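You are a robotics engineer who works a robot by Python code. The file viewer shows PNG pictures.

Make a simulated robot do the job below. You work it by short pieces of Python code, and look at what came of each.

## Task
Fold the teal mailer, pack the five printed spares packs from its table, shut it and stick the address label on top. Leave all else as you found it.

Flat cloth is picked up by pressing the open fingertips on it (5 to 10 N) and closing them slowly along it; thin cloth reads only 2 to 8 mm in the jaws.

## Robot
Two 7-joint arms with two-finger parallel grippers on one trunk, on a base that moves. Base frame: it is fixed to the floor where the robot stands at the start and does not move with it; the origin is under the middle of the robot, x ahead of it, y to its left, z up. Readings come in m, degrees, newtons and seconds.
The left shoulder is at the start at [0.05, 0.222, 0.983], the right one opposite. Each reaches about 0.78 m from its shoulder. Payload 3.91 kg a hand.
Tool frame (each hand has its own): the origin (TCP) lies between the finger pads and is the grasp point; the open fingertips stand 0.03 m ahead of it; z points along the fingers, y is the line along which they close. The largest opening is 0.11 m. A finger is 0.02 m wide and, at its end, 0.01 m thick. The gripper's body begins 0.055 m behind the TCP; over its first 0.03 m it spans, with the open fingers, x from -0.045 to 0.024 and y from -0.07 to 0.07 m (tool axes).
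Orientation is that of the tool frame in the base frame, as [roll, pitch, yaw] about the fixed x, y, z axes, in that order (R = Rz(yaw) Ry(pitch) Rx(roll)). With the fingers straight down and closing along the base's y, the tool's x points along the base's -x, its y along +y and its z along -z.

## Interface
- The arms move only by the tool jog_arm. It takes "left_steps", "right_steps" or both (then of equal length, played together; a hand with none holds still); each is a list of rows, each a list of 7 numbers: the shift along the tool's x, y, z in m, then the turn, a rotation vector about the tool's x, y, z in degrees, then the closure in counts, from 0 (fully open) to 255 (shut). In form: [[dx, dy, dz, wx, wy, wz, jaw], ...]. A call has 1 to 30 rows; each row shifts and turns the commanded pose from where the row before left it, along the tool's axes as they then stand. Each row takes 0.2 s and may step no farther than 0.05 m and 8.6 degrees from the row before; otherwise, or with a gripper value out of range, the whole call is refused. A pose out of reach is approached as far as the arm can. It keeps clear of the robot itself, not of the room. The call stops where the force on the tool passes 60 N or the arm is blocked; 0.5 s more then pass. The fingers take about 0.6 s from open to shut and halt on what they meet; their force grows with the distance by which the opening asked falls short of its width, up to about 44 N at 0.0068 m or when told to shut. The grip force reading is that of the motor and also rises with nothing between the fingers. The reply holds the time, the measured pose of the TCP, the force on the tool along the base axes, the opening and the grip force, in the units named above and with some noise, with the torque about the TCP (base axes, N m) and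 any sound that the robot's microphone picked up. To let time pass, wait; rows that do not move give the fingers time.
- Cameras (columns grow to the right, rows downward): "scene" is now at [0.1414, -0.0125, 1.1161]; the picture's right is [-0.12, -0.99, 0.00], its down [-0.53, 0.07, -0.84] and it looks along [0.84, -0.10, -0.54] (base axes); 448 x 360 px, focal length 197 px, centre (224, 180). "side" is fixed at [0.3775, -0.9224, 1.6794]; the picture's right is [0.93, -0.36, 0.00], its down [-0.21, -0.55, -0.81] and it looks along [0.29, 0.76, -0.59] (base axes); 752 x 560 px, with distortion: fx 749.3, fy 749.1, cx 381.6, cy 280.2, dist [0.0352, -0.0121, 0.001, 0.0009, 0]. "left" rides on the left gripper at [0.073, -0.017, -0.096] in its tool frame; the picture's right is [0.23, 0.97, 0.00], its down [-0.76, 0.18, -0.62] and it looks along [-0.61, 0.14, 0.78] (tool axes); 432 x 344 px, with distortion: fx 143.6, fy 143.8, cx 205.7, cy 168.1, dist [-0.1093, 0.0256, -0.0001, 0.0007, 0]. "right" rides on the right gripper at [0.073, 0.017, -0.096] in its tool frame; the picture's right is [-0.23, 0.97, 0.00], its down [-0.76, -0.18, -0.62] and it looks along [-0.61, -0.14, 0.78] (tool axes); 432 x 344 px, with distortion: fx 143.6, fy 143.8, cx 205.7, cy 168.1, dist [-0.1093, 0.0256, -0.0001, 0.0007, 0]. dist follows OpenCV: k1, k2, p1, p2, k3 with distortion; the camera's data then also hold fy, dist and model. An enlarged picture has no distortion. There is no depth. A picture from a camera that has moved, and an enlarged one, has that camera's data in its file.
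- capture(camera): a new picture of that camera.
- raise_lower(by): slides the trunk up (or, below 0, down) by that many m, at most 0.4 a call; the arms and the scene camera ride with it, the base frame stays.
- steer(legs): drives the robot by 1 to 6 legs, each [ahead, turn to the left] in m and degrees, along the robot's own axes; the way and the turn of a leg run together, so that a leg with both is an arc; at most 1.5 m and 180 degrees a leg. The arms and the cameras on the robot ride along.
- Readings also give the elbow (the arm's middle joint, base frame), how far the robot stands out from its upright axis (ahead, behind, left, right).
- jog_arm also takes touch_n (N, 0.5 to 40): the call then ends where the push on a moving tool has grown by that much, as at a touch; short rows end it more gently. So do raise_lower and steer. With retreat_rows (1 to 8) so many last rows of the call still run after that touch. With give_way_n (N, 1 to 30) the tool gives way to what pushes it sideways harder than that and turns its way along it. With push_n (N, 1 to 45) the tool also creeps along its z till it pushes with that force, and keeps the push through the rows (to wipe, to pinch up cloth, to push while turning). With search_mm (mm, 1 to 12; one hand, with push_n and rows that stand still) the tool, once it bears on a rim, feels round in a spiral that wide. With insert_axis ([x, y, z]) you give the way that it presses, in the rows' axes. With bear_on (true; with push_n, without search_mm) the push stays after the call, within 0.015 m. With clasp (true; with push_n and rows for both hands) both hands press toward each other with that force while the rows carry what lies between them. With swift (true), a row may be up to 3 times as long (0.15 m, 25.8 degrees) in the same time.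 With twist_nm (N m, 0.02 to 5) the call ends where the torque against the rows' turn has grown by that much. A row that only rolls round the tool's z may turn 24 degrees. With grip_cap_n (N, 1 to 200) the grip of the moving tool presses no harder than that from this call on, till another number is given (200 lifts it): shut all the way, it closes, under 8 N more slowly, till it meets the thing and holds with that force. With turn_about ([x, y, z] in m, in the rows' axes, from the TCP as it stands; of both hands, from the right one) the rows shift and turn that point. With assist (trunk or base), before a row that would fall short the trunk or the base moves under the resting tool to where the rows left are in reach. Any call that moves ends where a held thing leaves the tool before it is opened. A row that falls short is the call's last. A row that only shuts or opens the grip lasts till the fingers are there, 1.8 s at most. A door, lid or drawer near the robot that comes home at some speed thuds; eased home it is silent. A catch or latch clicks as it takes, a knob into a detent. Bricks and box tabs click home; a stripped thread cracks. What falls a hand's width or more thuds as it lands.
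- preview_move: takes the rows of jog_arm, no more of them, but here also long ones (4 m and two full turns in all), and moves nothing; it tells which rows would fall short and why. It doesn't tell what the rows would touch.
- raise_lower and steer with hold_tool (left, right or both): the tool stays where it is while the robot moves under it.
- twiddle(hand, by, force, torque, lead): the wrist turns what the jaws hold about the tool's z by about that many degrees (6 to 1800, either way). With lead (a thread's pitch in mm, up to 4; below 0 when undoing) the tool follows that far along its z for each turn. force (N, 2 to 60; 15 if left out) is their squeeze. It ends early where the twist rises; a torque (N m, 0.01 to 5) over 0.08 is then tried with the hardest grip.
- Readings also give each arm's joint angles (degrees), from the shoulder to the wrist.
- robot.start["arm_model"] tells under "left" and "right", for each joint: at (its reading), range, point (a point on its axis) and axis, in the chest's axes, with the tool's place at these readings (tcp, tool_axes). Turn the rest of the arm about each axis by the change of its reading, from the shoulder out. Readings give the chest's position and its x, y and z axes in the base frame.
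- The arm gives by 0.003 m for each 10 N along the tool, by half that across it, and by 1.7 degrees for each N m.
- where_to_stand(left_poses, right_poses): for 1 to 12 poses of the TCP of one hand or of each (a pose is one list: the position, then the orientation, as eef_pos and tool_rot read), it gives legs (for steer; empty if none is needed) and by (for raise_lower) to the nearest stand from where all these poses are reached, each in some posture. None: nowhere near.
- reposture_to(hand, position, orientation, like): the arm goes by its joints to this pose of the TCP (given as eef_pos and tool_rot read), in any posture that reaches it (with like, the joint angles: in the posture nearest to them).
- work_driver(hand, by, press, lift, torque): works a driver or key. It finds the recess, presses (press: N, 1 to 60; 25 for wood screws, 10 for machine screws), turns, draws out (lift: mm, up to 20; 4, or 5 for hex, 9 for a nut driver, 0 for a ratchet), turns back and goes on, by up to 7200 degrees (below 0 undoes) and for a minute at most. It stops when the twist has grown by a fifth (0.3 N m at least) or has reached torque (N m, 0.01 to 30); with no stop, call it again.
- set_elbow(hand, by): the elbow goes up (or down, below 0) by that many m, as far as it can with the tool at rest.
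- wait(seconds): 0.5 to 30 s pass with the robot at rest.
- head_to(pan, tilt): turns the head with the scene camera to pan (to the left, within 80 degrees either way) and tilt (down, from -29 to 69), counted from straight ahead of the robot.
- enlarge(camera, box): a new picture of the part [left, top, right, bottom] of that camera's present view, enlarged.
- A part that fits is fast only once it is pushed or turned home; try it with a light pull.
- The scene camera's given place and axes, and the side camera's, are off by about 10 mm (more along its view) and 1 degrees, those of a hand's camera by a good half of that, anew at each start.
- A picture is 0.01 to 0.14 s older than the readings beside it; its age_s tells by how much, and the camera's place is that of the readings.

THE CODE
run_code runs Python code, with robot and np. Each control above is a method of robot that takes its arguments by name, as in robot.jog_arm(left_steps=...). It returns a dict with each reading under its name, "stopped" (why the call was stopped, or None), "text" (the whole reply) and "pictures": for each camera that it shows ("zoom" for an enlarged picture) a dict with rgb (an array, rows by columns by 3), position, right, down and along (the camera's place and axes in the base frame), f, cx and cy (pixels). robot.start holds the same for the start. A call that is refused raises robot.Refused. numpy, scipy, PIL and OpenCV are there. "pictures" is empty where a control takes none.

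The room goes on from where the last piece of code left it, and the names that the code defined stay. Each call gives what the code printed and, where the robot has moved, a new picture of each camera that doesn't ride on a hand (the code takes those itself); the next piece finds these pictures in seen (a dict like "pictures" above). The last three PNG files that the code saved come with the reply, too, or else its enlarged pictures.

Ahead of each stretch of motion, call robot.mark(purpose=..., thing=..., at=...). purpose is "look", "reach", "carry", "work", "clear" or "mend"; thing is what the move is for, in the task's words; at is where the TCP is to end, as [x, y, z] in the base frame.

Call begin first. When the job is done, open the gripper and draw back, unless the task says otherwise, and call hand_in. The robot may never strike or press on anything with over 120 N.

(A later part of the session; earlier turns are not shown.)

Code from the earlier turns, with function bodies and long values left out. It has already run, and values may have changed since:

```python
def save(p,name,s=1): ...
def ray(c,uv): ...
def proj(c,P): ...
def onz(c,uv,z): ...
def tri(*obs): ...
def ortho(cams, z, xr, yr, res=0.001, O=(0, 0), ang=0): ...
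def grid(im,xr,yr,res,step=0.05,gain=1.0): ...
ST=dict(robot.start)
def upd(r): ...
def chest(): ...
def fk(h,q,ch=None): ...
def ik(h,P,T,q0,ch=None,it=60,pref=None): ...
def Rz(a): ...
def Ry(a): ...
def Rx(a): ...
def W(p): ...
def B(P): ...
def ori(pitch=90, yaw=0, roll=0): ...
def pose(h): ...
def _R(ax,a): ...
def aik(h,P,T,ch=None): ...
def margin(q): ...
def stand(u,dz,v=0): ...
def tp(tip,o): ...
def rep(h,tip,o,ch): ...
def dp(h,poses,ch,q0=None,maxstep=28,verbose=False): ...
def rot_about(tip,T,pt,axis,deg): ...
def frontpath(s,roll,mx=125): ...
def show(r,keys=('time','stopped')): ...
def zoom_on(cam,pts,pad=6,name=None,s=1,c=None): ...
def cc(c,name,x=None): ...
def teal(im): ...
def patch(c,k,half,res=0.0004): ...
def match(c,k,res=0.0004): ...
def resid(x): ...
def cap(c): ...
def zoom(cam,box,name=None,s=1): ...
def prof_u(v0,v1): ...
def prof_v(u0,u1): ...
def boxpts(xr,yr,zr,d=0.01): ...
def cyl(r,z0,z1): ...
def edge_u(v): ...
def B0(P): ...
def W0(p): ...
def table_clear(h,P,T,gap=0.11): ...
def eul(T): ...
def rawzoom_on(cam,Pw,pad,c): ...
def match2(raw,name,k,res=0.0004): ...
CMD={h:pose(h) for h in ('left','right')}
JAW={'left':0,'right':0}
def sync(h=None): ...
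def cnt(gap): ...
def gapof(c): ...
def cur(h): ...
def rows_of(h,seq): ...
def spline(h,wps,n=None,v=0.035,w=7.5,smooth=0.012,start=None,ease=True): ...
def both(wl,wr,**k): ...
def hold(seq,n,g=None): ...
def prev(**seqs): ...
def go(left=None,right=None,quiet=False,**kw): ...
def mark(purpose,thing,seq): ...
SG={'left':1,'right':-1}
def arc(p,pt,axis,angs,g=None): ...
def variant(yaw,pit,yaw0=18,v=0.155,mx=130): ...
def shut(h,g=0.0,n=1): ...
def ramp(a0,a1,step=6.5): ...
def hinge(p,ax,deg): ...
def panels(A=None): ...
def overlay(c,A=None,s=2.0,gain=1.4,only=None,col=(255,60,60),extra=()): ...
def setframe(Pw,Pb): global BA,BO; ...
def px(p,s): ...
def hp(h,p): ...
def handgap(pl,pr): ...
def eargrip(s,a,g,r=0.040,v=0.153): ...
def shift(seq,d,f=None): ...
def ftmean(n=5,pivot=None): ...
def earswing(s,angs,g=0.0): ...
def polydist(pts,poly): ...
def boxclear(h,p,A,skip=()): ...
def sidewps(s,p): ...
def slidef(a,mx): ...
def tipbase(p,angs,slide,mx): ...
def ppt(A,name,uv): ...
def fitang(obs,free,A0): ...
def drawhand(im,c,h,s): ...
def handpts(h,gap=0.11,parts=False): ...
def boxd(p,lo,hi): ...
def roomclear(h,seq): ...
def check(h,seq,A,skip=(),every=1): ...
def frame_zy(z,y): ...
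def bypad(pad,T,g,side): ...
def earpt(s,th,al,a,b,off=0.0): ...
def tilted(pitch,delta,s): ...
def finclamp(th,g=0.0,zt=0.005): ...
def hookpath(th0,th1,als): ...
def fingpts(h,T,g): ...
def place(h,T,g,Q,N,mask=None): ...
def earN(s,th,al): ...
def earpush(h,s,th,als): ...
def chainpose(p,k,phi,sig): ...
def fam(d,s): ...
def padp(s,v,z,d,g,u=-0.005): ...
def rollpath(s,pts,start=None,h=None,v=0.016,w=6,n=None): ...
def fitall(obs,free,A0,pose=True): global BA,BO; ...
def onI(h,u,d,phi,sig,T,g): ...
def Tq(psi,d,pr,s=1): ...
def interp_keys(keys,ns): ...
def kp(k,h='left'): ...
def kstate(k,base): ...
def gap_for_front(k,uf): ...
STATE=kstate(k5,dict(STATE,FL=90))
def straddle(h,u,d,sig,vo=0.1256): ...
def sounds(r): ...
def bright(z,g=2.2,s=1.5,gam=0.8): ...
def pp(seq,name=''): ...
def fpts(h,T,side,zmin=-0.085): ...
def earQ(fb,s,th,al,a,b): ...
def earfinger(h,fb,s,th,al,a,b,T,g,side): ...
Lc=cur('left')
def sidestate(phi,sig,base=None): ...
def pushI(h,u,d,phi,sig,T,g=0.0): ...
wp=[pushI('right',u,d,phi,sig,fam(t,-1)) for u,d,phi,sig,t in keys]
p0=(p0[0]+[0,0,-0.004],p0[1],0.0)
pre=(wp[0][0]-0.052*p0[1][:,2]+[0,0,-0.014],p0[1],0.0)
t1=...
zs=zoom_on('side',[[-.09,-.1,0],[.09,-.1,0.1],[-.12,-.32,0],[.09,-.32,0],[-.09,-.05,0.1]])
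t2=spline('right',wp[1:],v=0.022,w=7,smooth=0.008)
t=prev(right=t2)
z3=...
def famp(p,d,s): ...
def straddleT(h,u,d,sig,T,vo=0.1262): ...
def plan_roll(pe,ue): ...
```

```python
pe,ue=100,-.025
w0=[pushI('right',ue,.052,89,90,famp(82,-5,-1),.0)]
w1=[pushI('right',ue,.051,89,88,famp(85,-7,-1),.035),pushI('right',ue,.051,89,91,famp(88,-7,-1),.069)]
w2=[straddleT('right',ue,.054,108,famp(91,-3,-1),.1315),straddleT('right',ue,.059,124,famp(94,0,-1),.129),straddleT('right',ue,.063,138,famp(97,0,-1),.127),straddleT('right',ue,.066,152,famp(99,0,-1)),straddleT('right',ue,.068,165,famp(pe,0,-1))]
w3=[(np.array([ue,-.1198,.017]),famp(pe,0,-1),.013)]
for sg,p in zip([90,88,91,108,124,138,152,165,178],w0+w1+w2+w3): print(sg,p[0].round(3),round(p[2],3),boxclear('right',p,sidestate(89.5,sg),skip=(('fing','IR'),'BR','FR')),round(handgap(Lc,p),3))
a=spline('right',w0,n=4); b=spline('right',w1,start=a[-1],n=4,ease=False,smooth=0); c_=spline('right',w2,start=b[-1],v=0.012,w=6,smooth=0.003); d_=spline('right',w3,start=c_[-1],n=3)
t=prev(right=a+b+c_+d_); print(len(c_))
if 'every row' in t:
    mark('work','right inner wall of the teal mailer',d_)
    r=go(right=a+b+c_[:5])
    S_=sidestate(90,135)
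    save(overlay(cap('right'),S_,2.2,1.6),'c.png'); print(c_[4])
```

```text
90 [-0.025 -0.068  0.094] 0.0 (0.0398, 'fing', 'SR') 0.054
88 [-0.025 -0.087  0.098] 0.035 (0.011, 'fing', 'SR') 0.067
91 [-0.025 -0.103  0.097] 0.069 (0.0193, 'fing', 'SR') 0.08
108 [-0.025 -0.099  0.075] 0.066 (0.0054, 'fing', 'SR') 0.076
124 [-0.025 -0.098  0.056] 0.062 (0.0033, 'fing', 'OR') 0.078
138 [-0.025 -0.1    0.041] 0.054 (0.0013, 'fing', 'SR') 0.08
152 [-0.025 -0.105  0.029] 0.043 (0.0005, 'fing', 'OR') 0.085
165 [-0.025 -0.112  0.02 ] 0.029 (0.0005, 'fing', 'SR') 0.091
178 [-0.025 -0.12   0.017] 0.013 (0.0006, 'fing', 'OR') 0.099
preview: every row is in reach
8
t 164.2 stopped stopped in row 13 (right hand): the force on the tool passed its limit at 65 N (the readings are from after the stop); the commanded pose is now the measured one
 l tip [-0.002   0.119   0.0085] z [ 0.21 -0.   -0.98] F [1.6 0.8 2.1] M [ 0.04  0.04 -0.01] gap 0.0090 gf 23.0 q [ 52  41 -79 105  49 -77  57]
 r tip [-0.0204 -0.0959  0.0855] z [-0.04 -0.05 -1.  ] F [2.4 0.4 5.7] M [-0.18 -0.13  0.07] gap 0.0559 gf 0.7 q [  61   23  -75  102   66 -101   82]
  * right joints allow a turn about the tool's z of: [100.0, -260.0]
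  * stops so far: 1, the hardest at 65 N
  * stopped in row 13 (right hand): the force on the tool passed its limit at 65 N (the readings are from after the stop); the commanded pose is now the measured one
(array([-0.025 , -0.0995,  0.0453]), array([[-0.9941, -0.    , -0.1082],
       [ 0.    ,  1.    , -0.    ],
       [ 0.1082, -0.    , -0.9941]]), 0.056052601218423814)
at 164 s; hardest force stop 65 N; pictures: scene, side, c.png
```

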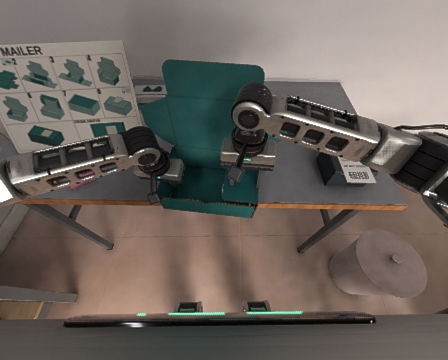

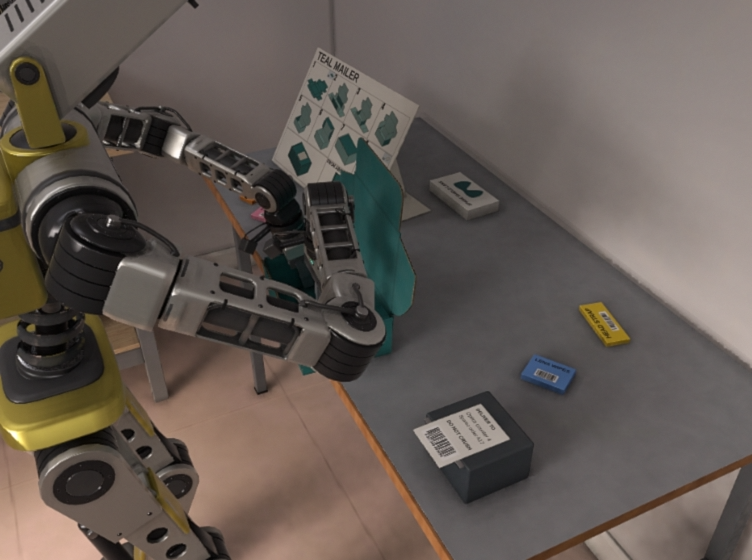

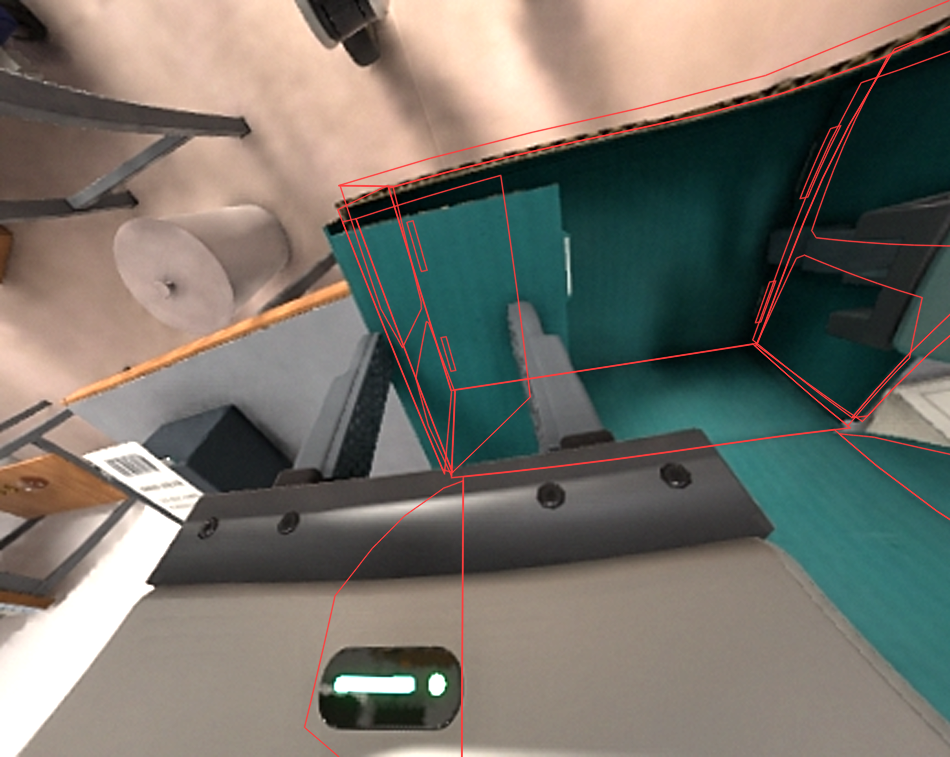

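```python
cr=cap('right')
zr=zoom('right',[135,70,275,200],None,1); save(overlay(zr,sidestate(87,100),2.2,1.8),'a.png')
z3=zoom_on('scene',[[-.12,.2,0],[.1,.2,0.1],[-.12,-.25,0],[.1,-.25,0]]); save(overlay(z3,sidestate(87,100),2.4,1.6),'b.png')
zl=zoom('left',[0,120,110,240],None,1); save(bright(zl,2.5,2),'c.png')
print(ST['text'][-900:])
```

```text
-76.6, 57.2]
left_elbow: [0.451, 0.4627, 1.0652]
right_eef_pos: [0.6463, 0.02, 0.9153]
right_tool_rot: [-177.2, -2.2, 178.5]
right_ft_force: [2.4, 0.3, 5.7]
right_torque: [-0.18, -0.13, 0.07]
right_finger_gap: 0.0559
right_gripper_force: 0.7
right_joint angles: [60.9, 23.1, -75.2, 102.2, 66.2, -100.7, 82.2]
right_elbow: [0.5896, -0.2482, 1.0761]
right joints allow a turn about the tool's z of: [100.0, -260.0]
trunk travel left (down, up): [-0.452, 0.031]
robot x, y, heading: [0.2544, 0.0355, 6.2]
stands out: [0.459, 0.293, 0.467, 0.382]
chest position: [0.2555, 0.0358, 1.2062]
chest axes: [[0.9935, 0.1139, 0.0007], [-0.1139, 0.9935, 0.0], [-0.0007, -0.0001, 1.0]]
head pan, tilt: [-0.1, 56.1]
stops so far: 1, the hardest at 65 N
stopped in row 13 (right hand): the force on the tool passed its limit at 65 N (the readings are from after the stop); the commanded pose is now the measured one
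at 164 s; pictures: a.png, b.png, c.png
```

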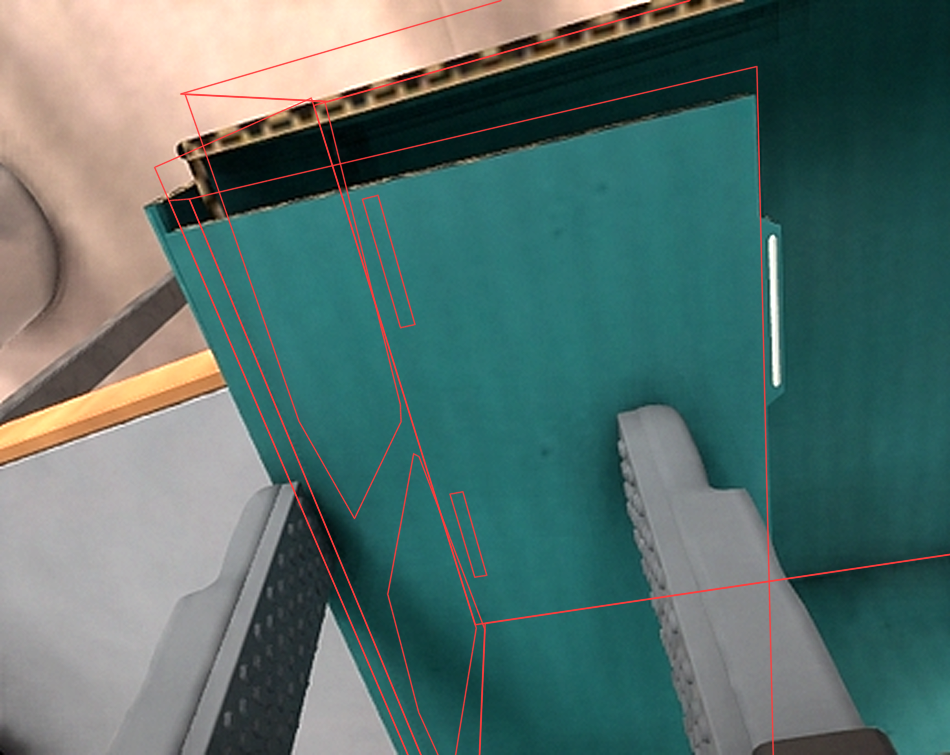

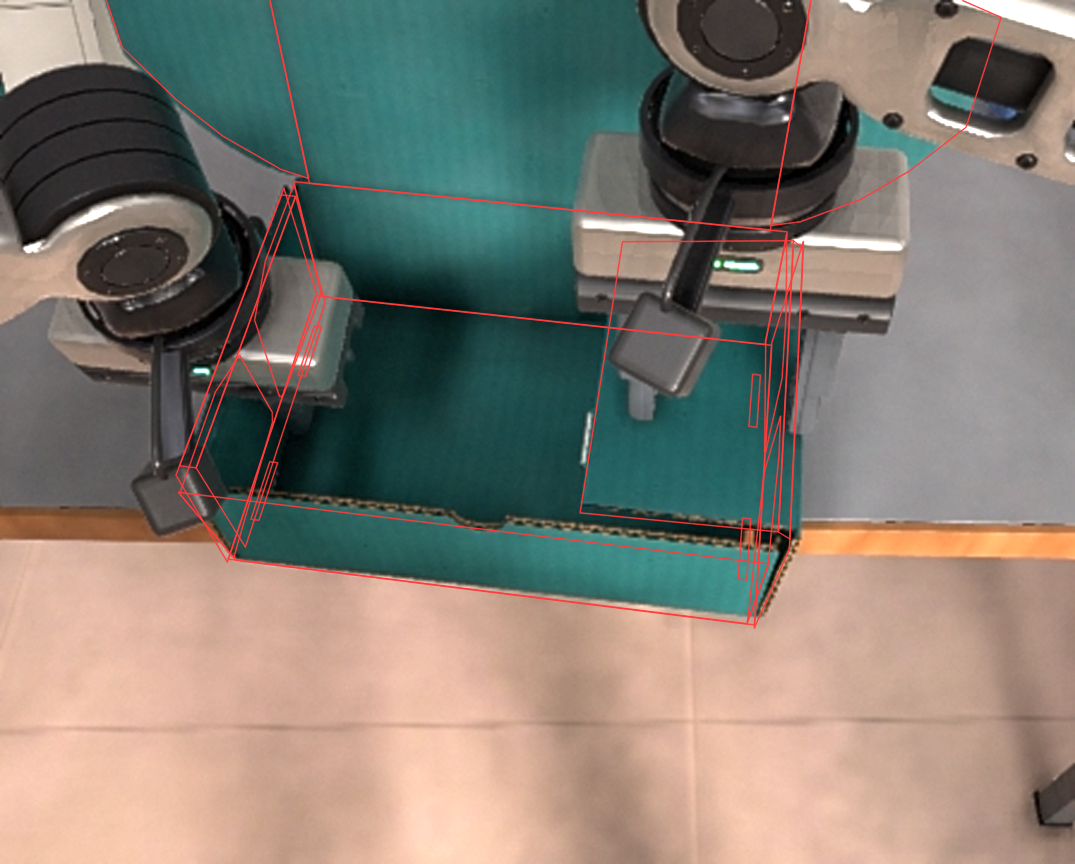

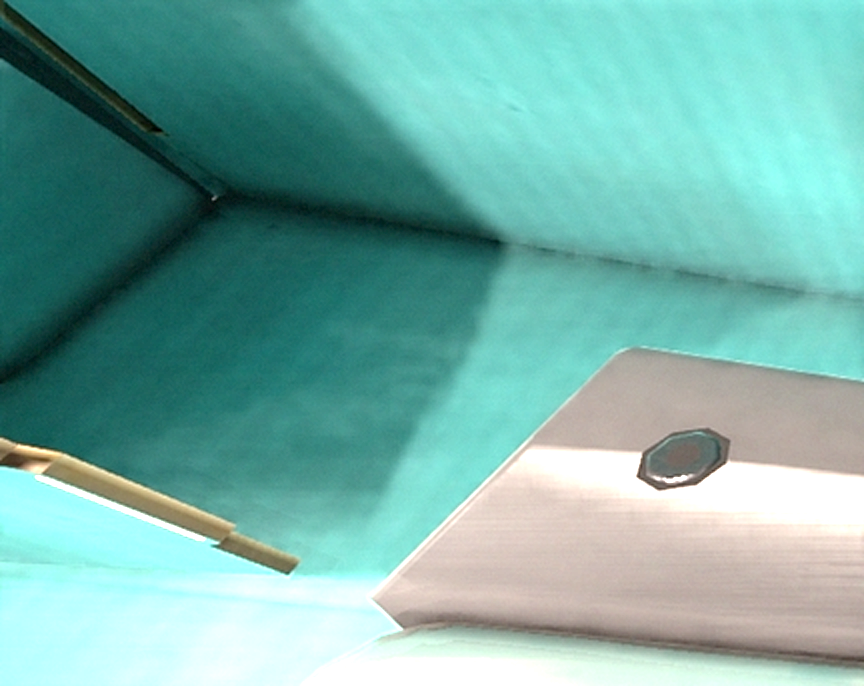

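```python
obs=[(z3,2.4,'base',(-.0805,.1235),(230,556)),(z3,2.4,'base',(-.0805,-.1235),(757,617)),(z3,2.4,'F',(-.162,-.12),(781,546)),(z3,2.4,'Bk',(.162,.112),(307,180)),(z3,2.4,'F',(-.162,0),(478,514)),
(z3,2.4,'OR',(-.0805,-.2062),(797,541)),(z3,2.4,'IR',(-.073,-.2935),(583,508)),
(zr,2.2,'OR',(-.0805,-.2062),(152,205)),(zr,2.2,'IR',(-.073,-.2935),(755,97)),(zr,2.2,'F',(-.162,-.12),(184,150))]
A=fitall(obs,['F','Bk','OR','IR'],sidestate(87,100)); STATE.update(F=A['F'],Bk=A['Bk'])
c0=cur('right'); print(c0[0],c0[2],gapof(JAW['right']), cur('left')[0])
print(B(pose('right')[0]+0.03*pose('right')[1][:,2]),B(pose('left')[0]+0.03*pose('left')[1][:,2]))
```

```text
{'F': 85.5, 'Bk': 85.3, 'OR': 87.3, 'IR': 48.4} frame [-0.0586  0.035   0.    ] -7.48 res 2.7
[-0.0242 -0.0943  0.0855] 0.05607843137254902 0.05607843137254902 [-0.0052  0.1202  0.0071]
[-0.0242 -0.0943  0.0855] [-0.0025  0.1203  0.0085]
at 164 s; pictures: none, as the robot has not moved
```

```python
ue=-.025
T93=famp(93,-2,-1)
m1=spline('right',[(np.array([ue,-0.1060,0.0885]),T93,0.078)],n=2)
m2=spline('right',[(np.array([ue,-0.1055,0.072]),famp(94,0,-1),0.078)],start=m1[-1],n=3)
mark('mend','right inner wall of the teal mailer',m2)
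r=go(right=m1+[m1[-1]])
r=go(right=m2,touch_n=14)
if not r['stopped']:
    m3=spline('right',[straddleT('right',ue,.056,114,famp(95,0,-1),.1275),straddleT('right',ue,.060,128,famp(97,0,-1),.127)],n=5,smooth=0.002)
    mark('work','right inner wall of the teal mailer',m3)
    r=go(right=m3,touch_n=14)
zr=zoom('right',[125,50,275,200],None,1); save(overlay(zr,sidestate(89,128),2.2,1.8),'a.png')
zl=zoom('left',[0,100,110,220],None,1); save(bright(zl,2.5,2),'c.png')
```

```text
t 165.2 stopped None
 l tip [-0.0031  0.1201  0.0085] z [ 0.21 -0.01 -0.98] F [-0.4 -0.7  2.8] M [ 0.18 -0.4   0.05] gap 0.0090 gf 23.2 q [ 52  41 -79 105  49 -76  57]
 r tip [-0.0261 -0.1059  0.0859] z [-0.06 -0.01 -1.  ] F [-0.5  1.9  3.1] M [ 0.14 -0.01  0.01] gap 0.0778 gf 0.8 q [ 60  27 -74 105  67 -99  80]
  * right joints allow a turn about the tool's z of: [100.0, -250.0]
  * stops so far: 1, the hardest at 65 N
  ! right off by [-0.001  -0.0007 -0.0026] 1.5 deg
t 166.2 stopped None
 l tip [-0.0038  0.1204  0.0078] z [ 0.21 -0.   -0.98] F [ 1.4 -1.6  3.8] M [-0.02  0.19 -0.07] gap 0.0089 gf 23.5 q [ 52  41 -79 105  49 -76  57]
 r tip [-0.0261 -0.1044  0.0713] z [-0.07  0.03 -1.  ] F [-0.8  3.1  5.7] M [ 0.29 -0.06  0.03] gap 0.0778 gf 1.3 q [ 58  28 -74 104  67 -96  77]
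  * right joints allow a turn about the tool's z of: [100.0, -250.0]
  * stops so far: 1, the hardest at 65 N
  ! right off by [-0.001   0.0001 -0.0008] 2.1 deg
t 168.0 stopped None
 l tip [-0.0041  0.1206  0.0078] z [ 0.21 -0.01 -0.98] F [ 0.7 -0.9  4.9] M [ 0.28 -0.05  0.02] gap 0.0089 gf 23.8 q [ 52  41 -79 105  49 -76  57]
 r tip [-0.0268 -0.0967  0.0496] z [-0.13  0.02 -0.99] F [-0.3 -1.2  2.1] M [0.02 0.02 0.  ] gap 0.0591 gf 0.7 q [ 56  25 -74  98  67 -95  75]
  * right joints allow a turn about the tool's z of: [110.0, -250.0]
  * stops so far: 1, the hardest at 65 N
  ! right off by [-0.0016  0.0003 -0.0027] 1.3 deg
at 168 s; pictures: scene, side, a.png, c.png
```

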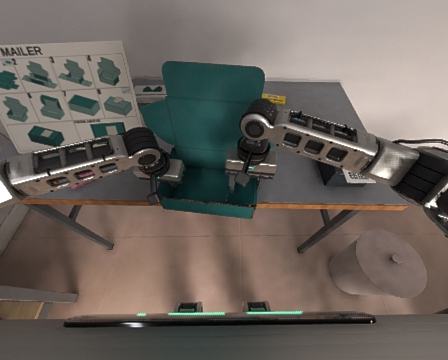

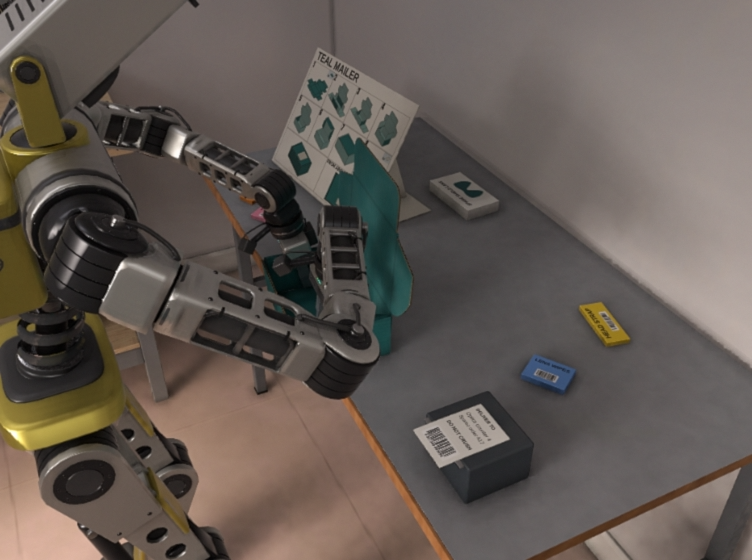

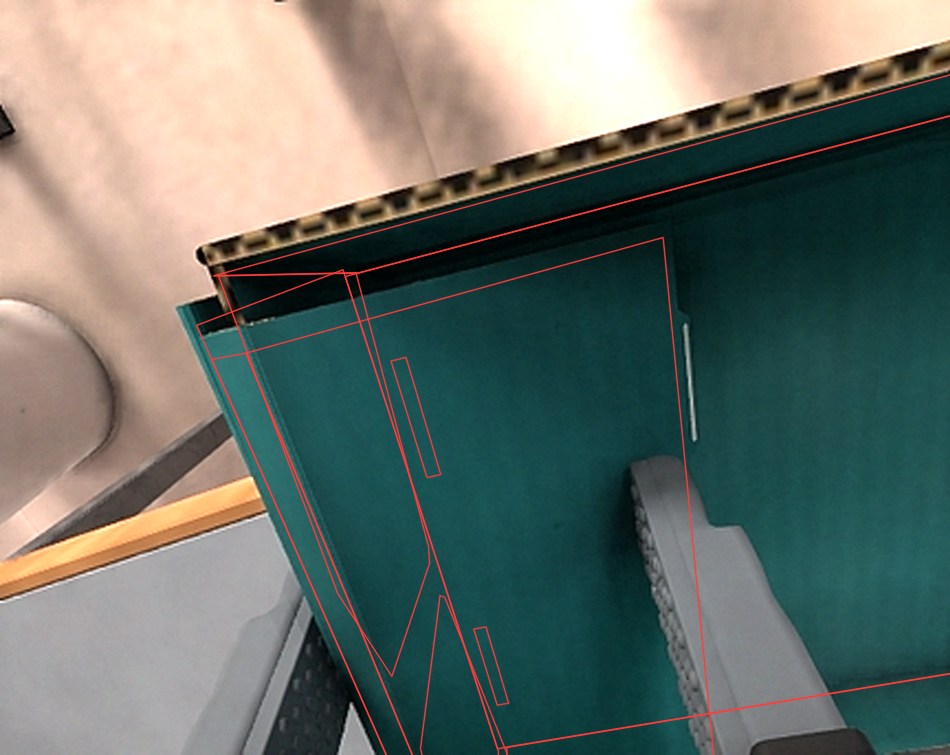

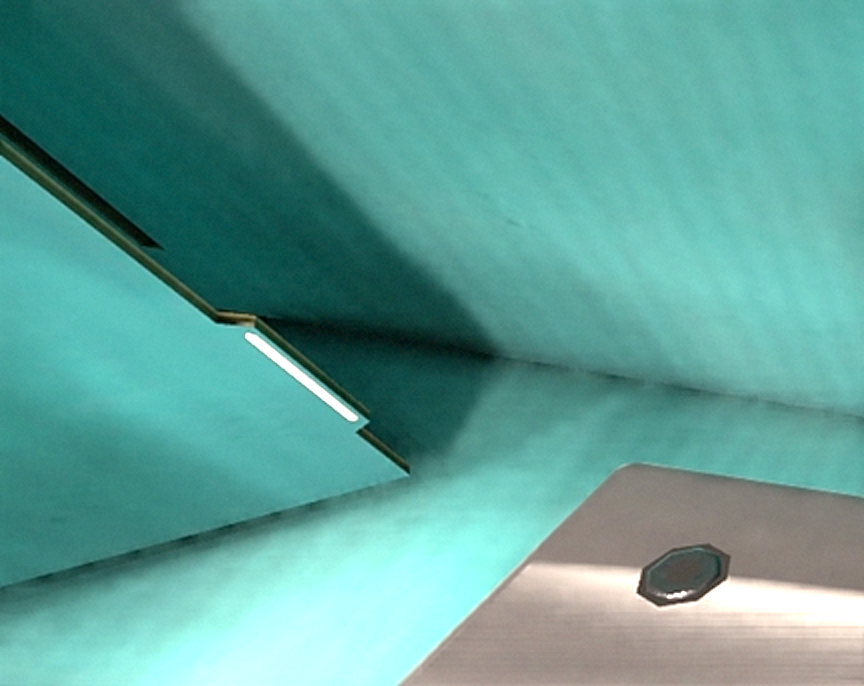

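```python
def lagjaw(seq,g0,k=0.7):
    gs=[g0]+[p[2] for p in seq]; out=[(p[0],p[1],k*gs[i]+(1-k)*gs[i+1]) for i,p in enumerate(seq)]
    return out+[seq[-1]]
ue=-.027
w2=[straddleT('right',ue,.063,140,famp(98,0,-1),.127),straddleT('right',ue,.066,153,famp(99,0,-1),.1268),straddleT('right',ue,.068,165,famp(100,0,-1),.1265),(np.array([ue,-.1198,.018]),famp(100,0,-1),.0115)]
s=lagjaw(spline('right',w2,n=10,smooth=0.003,ease=False),cur('right')[2])
pp(s)
mark('work','right inner wall of the teal mailer',s)
r=go(right=s)
zr=zoom('right',[150,70,260,190],None,1); save(overlay(zr,sidestate(90,178),2.2,1.8),'a.png')
zl=zoom('left',[0,110,70,180],None,1); save(bright(zl,2.5,2),'c.png')
```

```text
[-0.026 -0.099  0.047] z [-0.13  0.   -0.99] y [ 0.  1. -0.] g 0.058
   [-0.027 -0.1    0.042] z [-0.14  0.   -0.99] y [ 0.  1. -0.] g 0.055
   [-0.027 -0.102  0.037] z [-0.14  0.   -0.99] y [ 0.  1. -0.] g 0.053
   [-0.027 -0.104  0.032] z [-0.15  0.   -0.99] y [ 0.  1. -0.] g 0.049
   [-0.027 -0.106  0.028] z [-0.16  0.   -0.99] y [0. 1. 0.] g 0.045
   [-0.027 -0.109  0.024] z [-0.17  0.   -0.99] y [0. 1. 0.] g 0.040
   [-0.027 -0.112  0.021] z [-0.17  0.   -0.99] y [0. 1. 0.] g 0.034
   [-0.027 -0.114  0.019] z [-0.17  0.   -0.98] y [0. 1. 0.] g 0.028
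   [-0.027 -0.117  0.019] z [-0.17  0.   -0.98] y [0. 1. 0.] g 0.022
   [-0.027 -0.12   0.018] z [-0.17  0.   -0.98] y [0. 1. 0.] g 0.016
   [-0.027 -0.12   0.018] z [-0.17  0.   -0.98] y [0. 1. 0.] g 0.011
t 170.9 stopped None
 l tip [-0.0045  0.1211  0.0095] z [ 0.21 -0.   -0.98] F [0.3 1.9 4.1] M [0.03 0.03 0.12] gap 0.0089 gf 23.0 q [ 52  41 -79 105  49 -77  57]
 r tip [-0.0286 -0.1148  0.0198] z [-0.18  0.03 -0.98] F [-1.9 -2.7 14.8] M [ 0.03  0.   -0.04] gap 0.0130 gf 15.0 q [ 53  27 -75  95  68 -92  70]
  * right joints allow a turn about the tool's z of: [120.0, -240.0]
  * stops so far: 1, the hardest at 65 N
  ! right off by [-0.0014  0.0042  0.0017] 1.7 deg
at 171 s; pictures: scene, side, a.png, c.png
```

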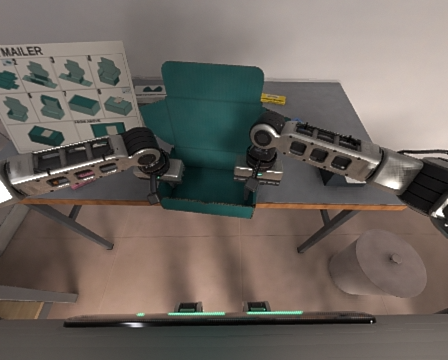

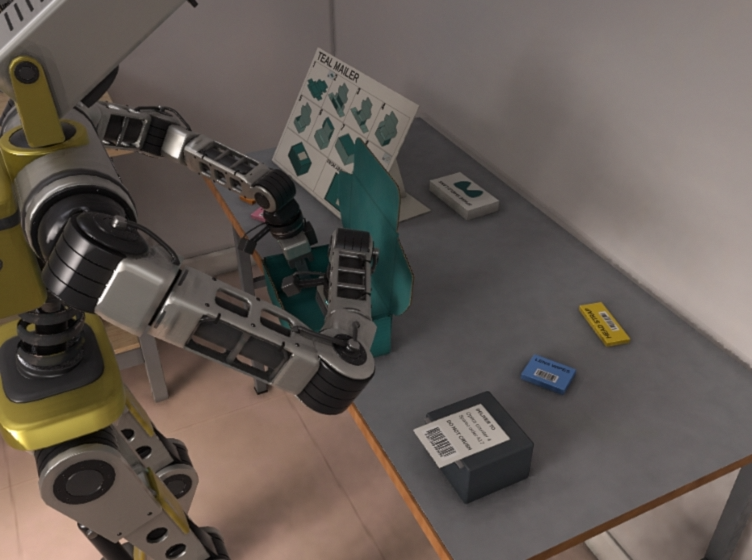

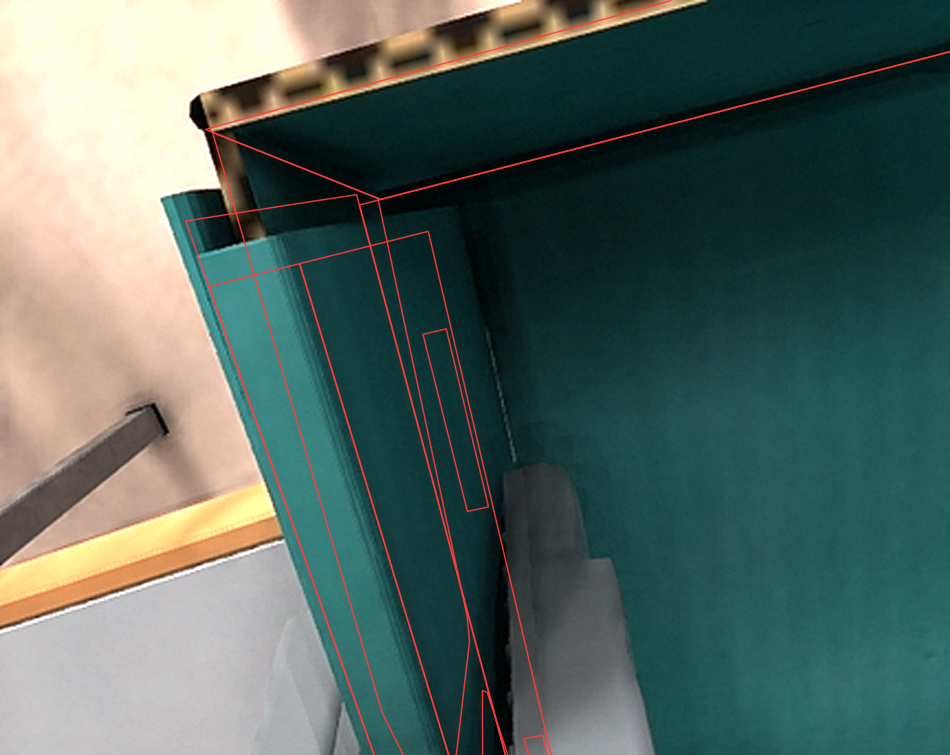

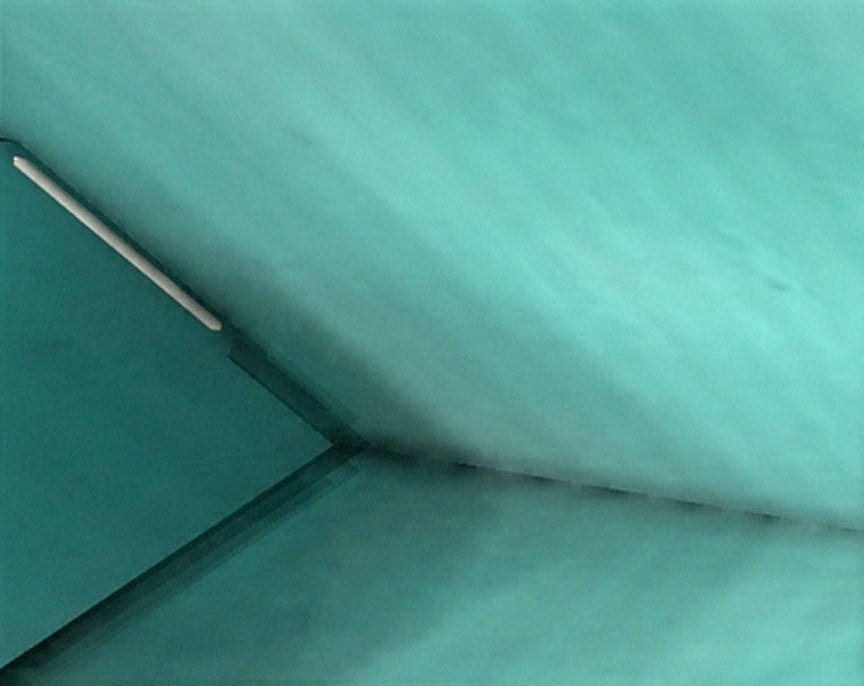

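```python
P,T=pose('right'); CMD['right']=(P+np.array([0,0,-0.0042]),T)
T100=famp(100,0,-1)
a=spline('right',[(np.array([-.0285,-.1160,.0225]),famp(100,1,-1),None),(np.array([-.0285,-.1197,.0225]),T100,None)],n=5,smooth=0.001)
mark('work','right inner wall of the teal mailer',a)
r=go(right=a)
zr=zoom('right',[150,70,260,190],None,1); save(overlay(zr,sidestate(90,178),2.2,1.8),'a.png')
zl=zoom('left',[0,110,70,180],None,1); save(bright(zl,2.5,2),'c.png')
```

```text
t 172.3 stopped None
 l tip [-0.005   0.1188  0.0068] z [ 0.21 -0.01 -0.98] F [ 0.  -2.9  4.3] M [-0.07  0.13  0.02] gap 0.0089 gf 22.8 q [ 52  41 -79 105  49 -76  57]
 r tip [-0.0297 -0.1211  0.0217] z [-0.18  0.01 -0.98] F [0.4 5.5 0.2] M [ 0.22  0.07 -0.05] gap 0.0127 gf 7.4 q [ 54  28 -76  95  68 -92  71]
  * right joints allow a turn about the tool's z of: [110.0, -240.0]
  * stops so far: 1, the hardest at 65 N
  ! right off by [-0.0011 -0.0016 -0.0008] 0.3 deg
at 172 s; pictures: scene, side, a.png, c.png
```

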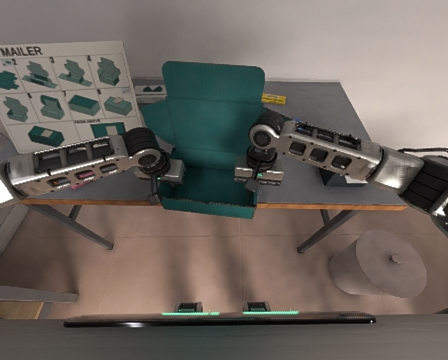

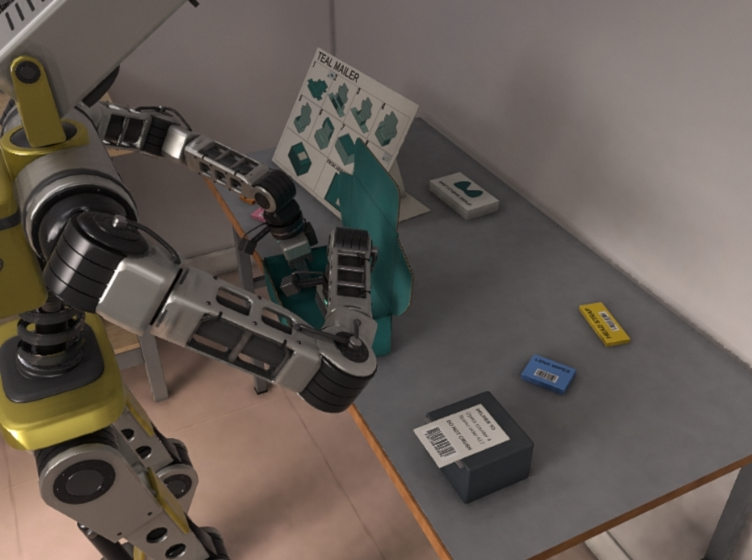

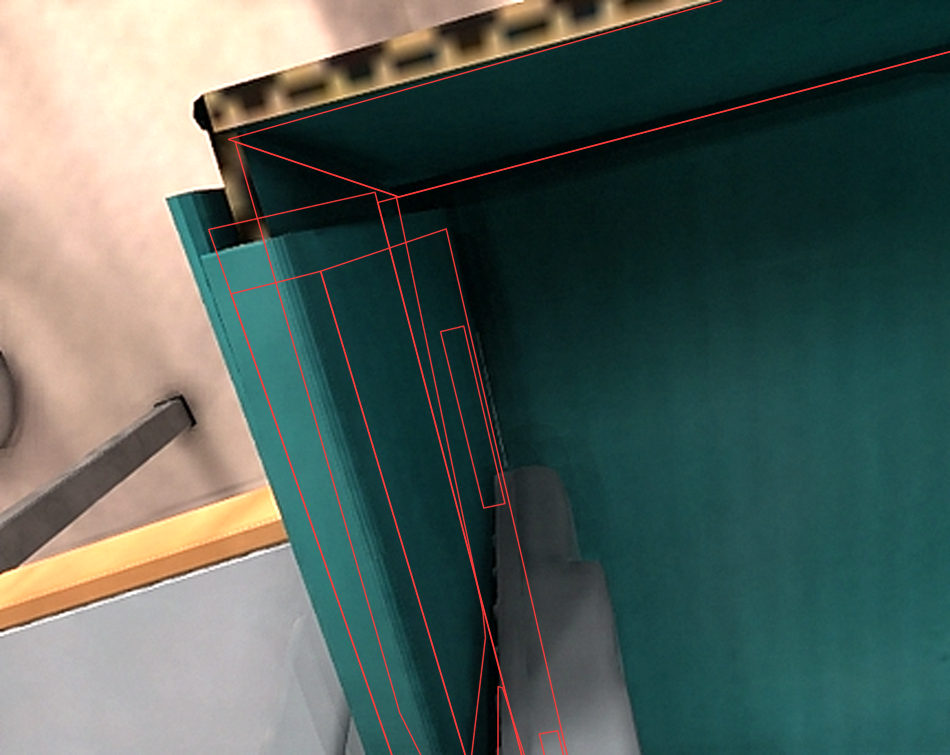

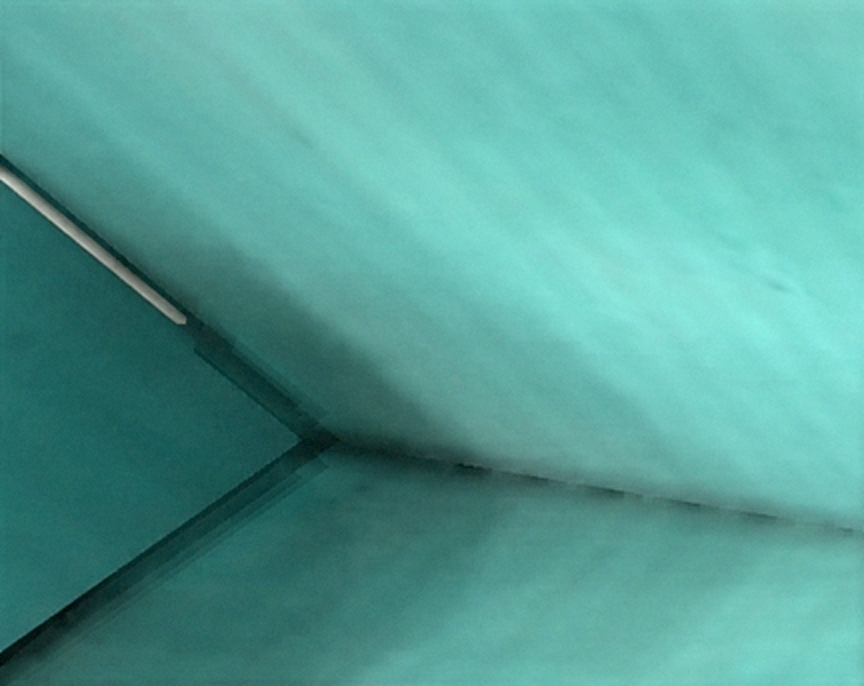

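```python
zr=zoom('right',[190,88,222,152],None,1); save(bright(zr,3,2),'a.png')
zl=zoom('left',[0,105,30,135],None,1); save(bright(zl,2.5,2),'b.png')
z3=zoom_on('scene',[[-.09,-.09,0],[.09,-.09,0.0],[-.09,-.13,0.09],[.09,-.13,0.09]]); save(bright(z3,2.2,2),'c.png')
```

```text
at 172 s; pictures: a.png, b.png, c.png
```

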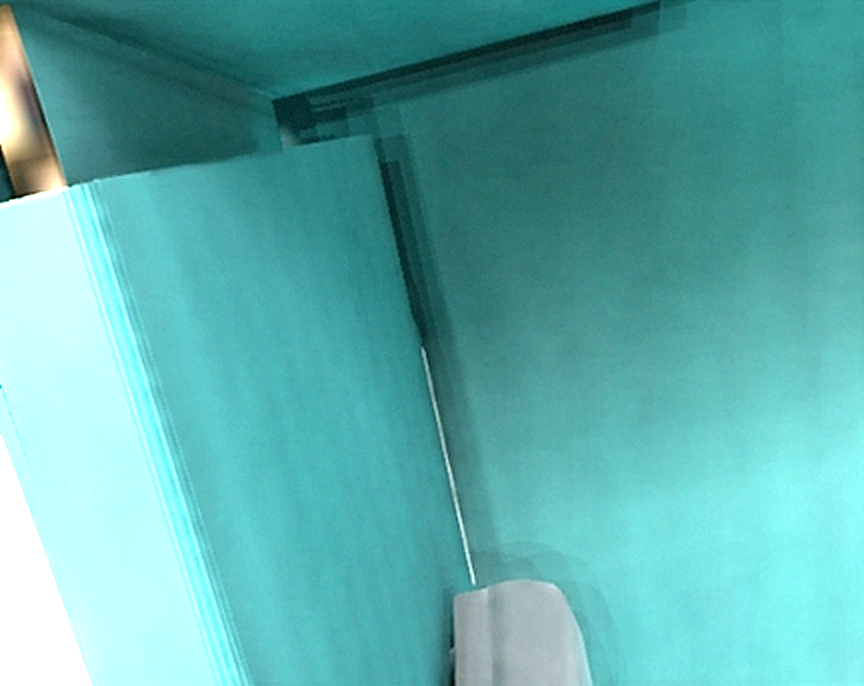

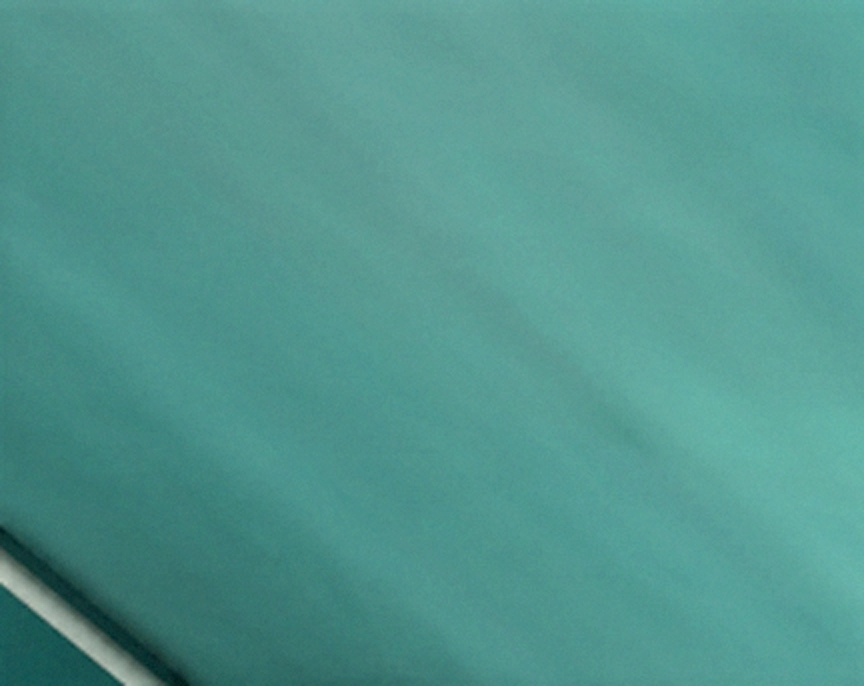

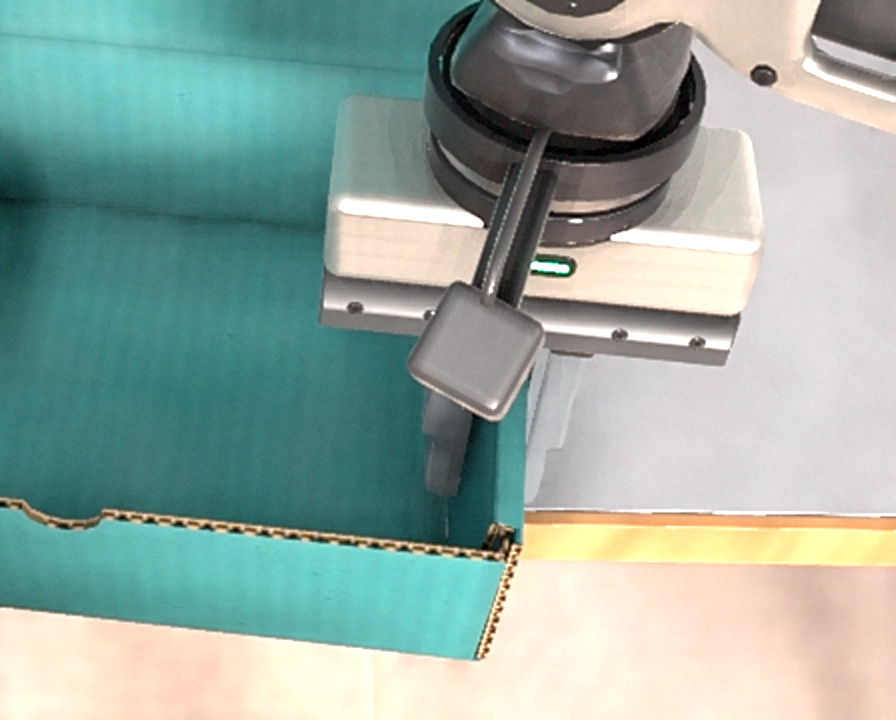

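```python
c0=cur('right')
a=[(c0[0]+[0,0.0005,0.001],c0[1],0.0078)]*3
r=go(right=a)
zr=zoom('right',[190,88,222,152],None,1); save(bright(zr,3,1.6),'a.png')
zl=zoom('left',[0,110,70,180],None,1); save(bright(zl,2.5,1.6),'c.png')
```

```text
t 173.0 stopped None
 l tip [-0.005   0.1192  0.0068] z [ 0.21 -0.01 -0.98] F [ 0.3 -2.2  3.7] M [-0.1   0.09  0.02] gap 0.0089 gf 23.6 q [ 52  41 -79 105  49 -76  57]
 r tip [-0.0298 -0.1208  0.0219] z [-0.18 -0.01 -0.98] F [ 0.2  1.8 -1.4] M [-0.08  0.02 -0.05] gap 0.0091 gf 11.2 q [ 54  27 -76  95  68 -93  72]
  * left_mean force: [-0.26, -2.35, 4.02]
  * right_mean force: [0.47, 1.4, -0.91]
  * right joints allow a turn about the tool's z of: [110.0, -240.0]
  * stops so far: 1, the hardest at 65 N
  ! right off by [-0.0012 -0.0014 -0.0016] 0.5 deg
at 173 s; pictures: scene, side, a.png, c.png
```

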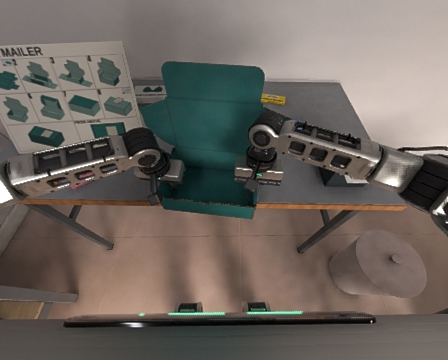

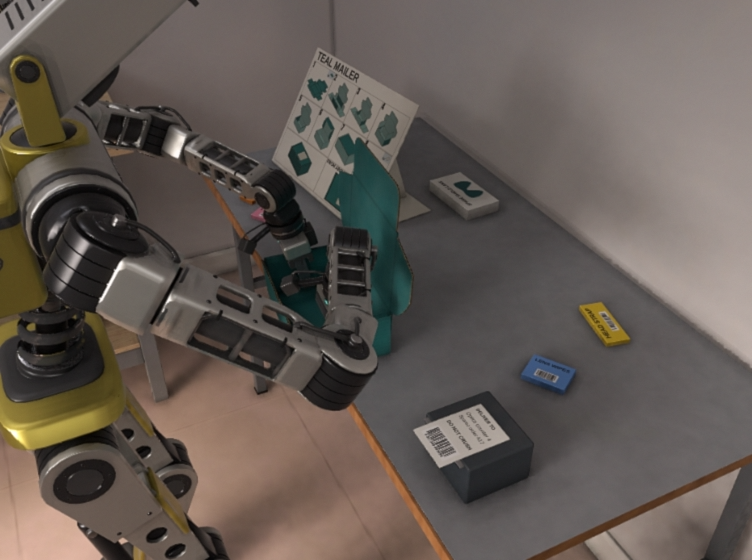

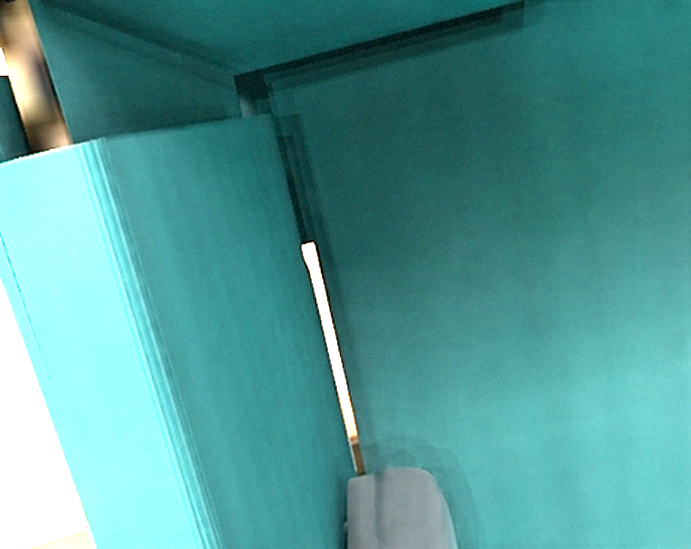

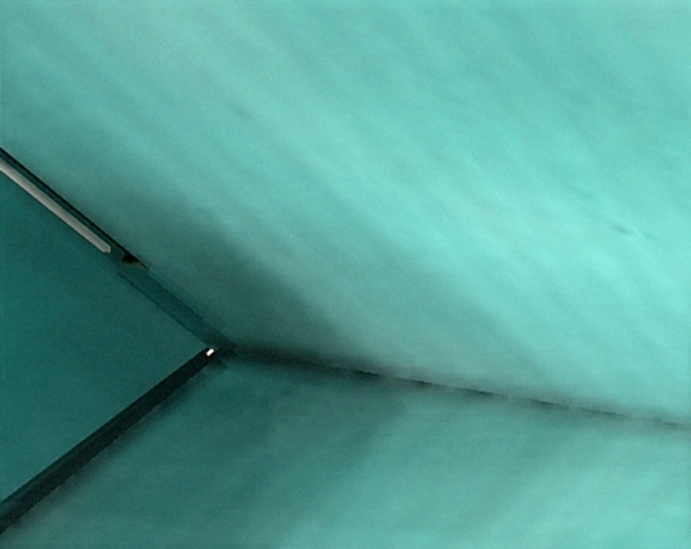

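```python
c0=cur('right')
a=spline('right',[(np.array([c0[0][0],c0[0][1],0.004]),None,None)],n=7)
mark('work','right inner wall of the teal mailer',a)
r=go(right=a,touch_n=30)
zr=zoom('right',[190,88,222,152],None,1); save(bright(zr,3,1.6),'a.png')
zl=zoom('left',[0,110,70,180],None,1); save(bright(zl,2.5,1.6),'c.png')
```

```text
t 174.8 stopped None
 l tip [-0.0052  0.1185  0.0087] z [ 0.21 -0.   -0.98] F [ 1.2 -2.7  3.2] M [0.13 0.31 0.03] gap 0.0089 gf 23.0 q [ 52  41 -79 105  49 -76  57]
 r tip [-0.0271 -0.1213  0.0111] z [-0.16  0.   -0.99] F [-1.5  0.2 15.7] M [ 0.07 -0.16 -0.08] gap 0.0095 gf 12.9 q [ 53  27 -76  94  66 -91  71]
  * right joints allow a turn about the tool's z of: [120.0, -240.0]
  * heard: click, click
  * stops so far: 1, the hardest at 65 N
  ! right off by [ 0.0011 -0.0022  0.0071] 0.7 deg
at 175 s; pictures: scene, side, a.png, c.png
```

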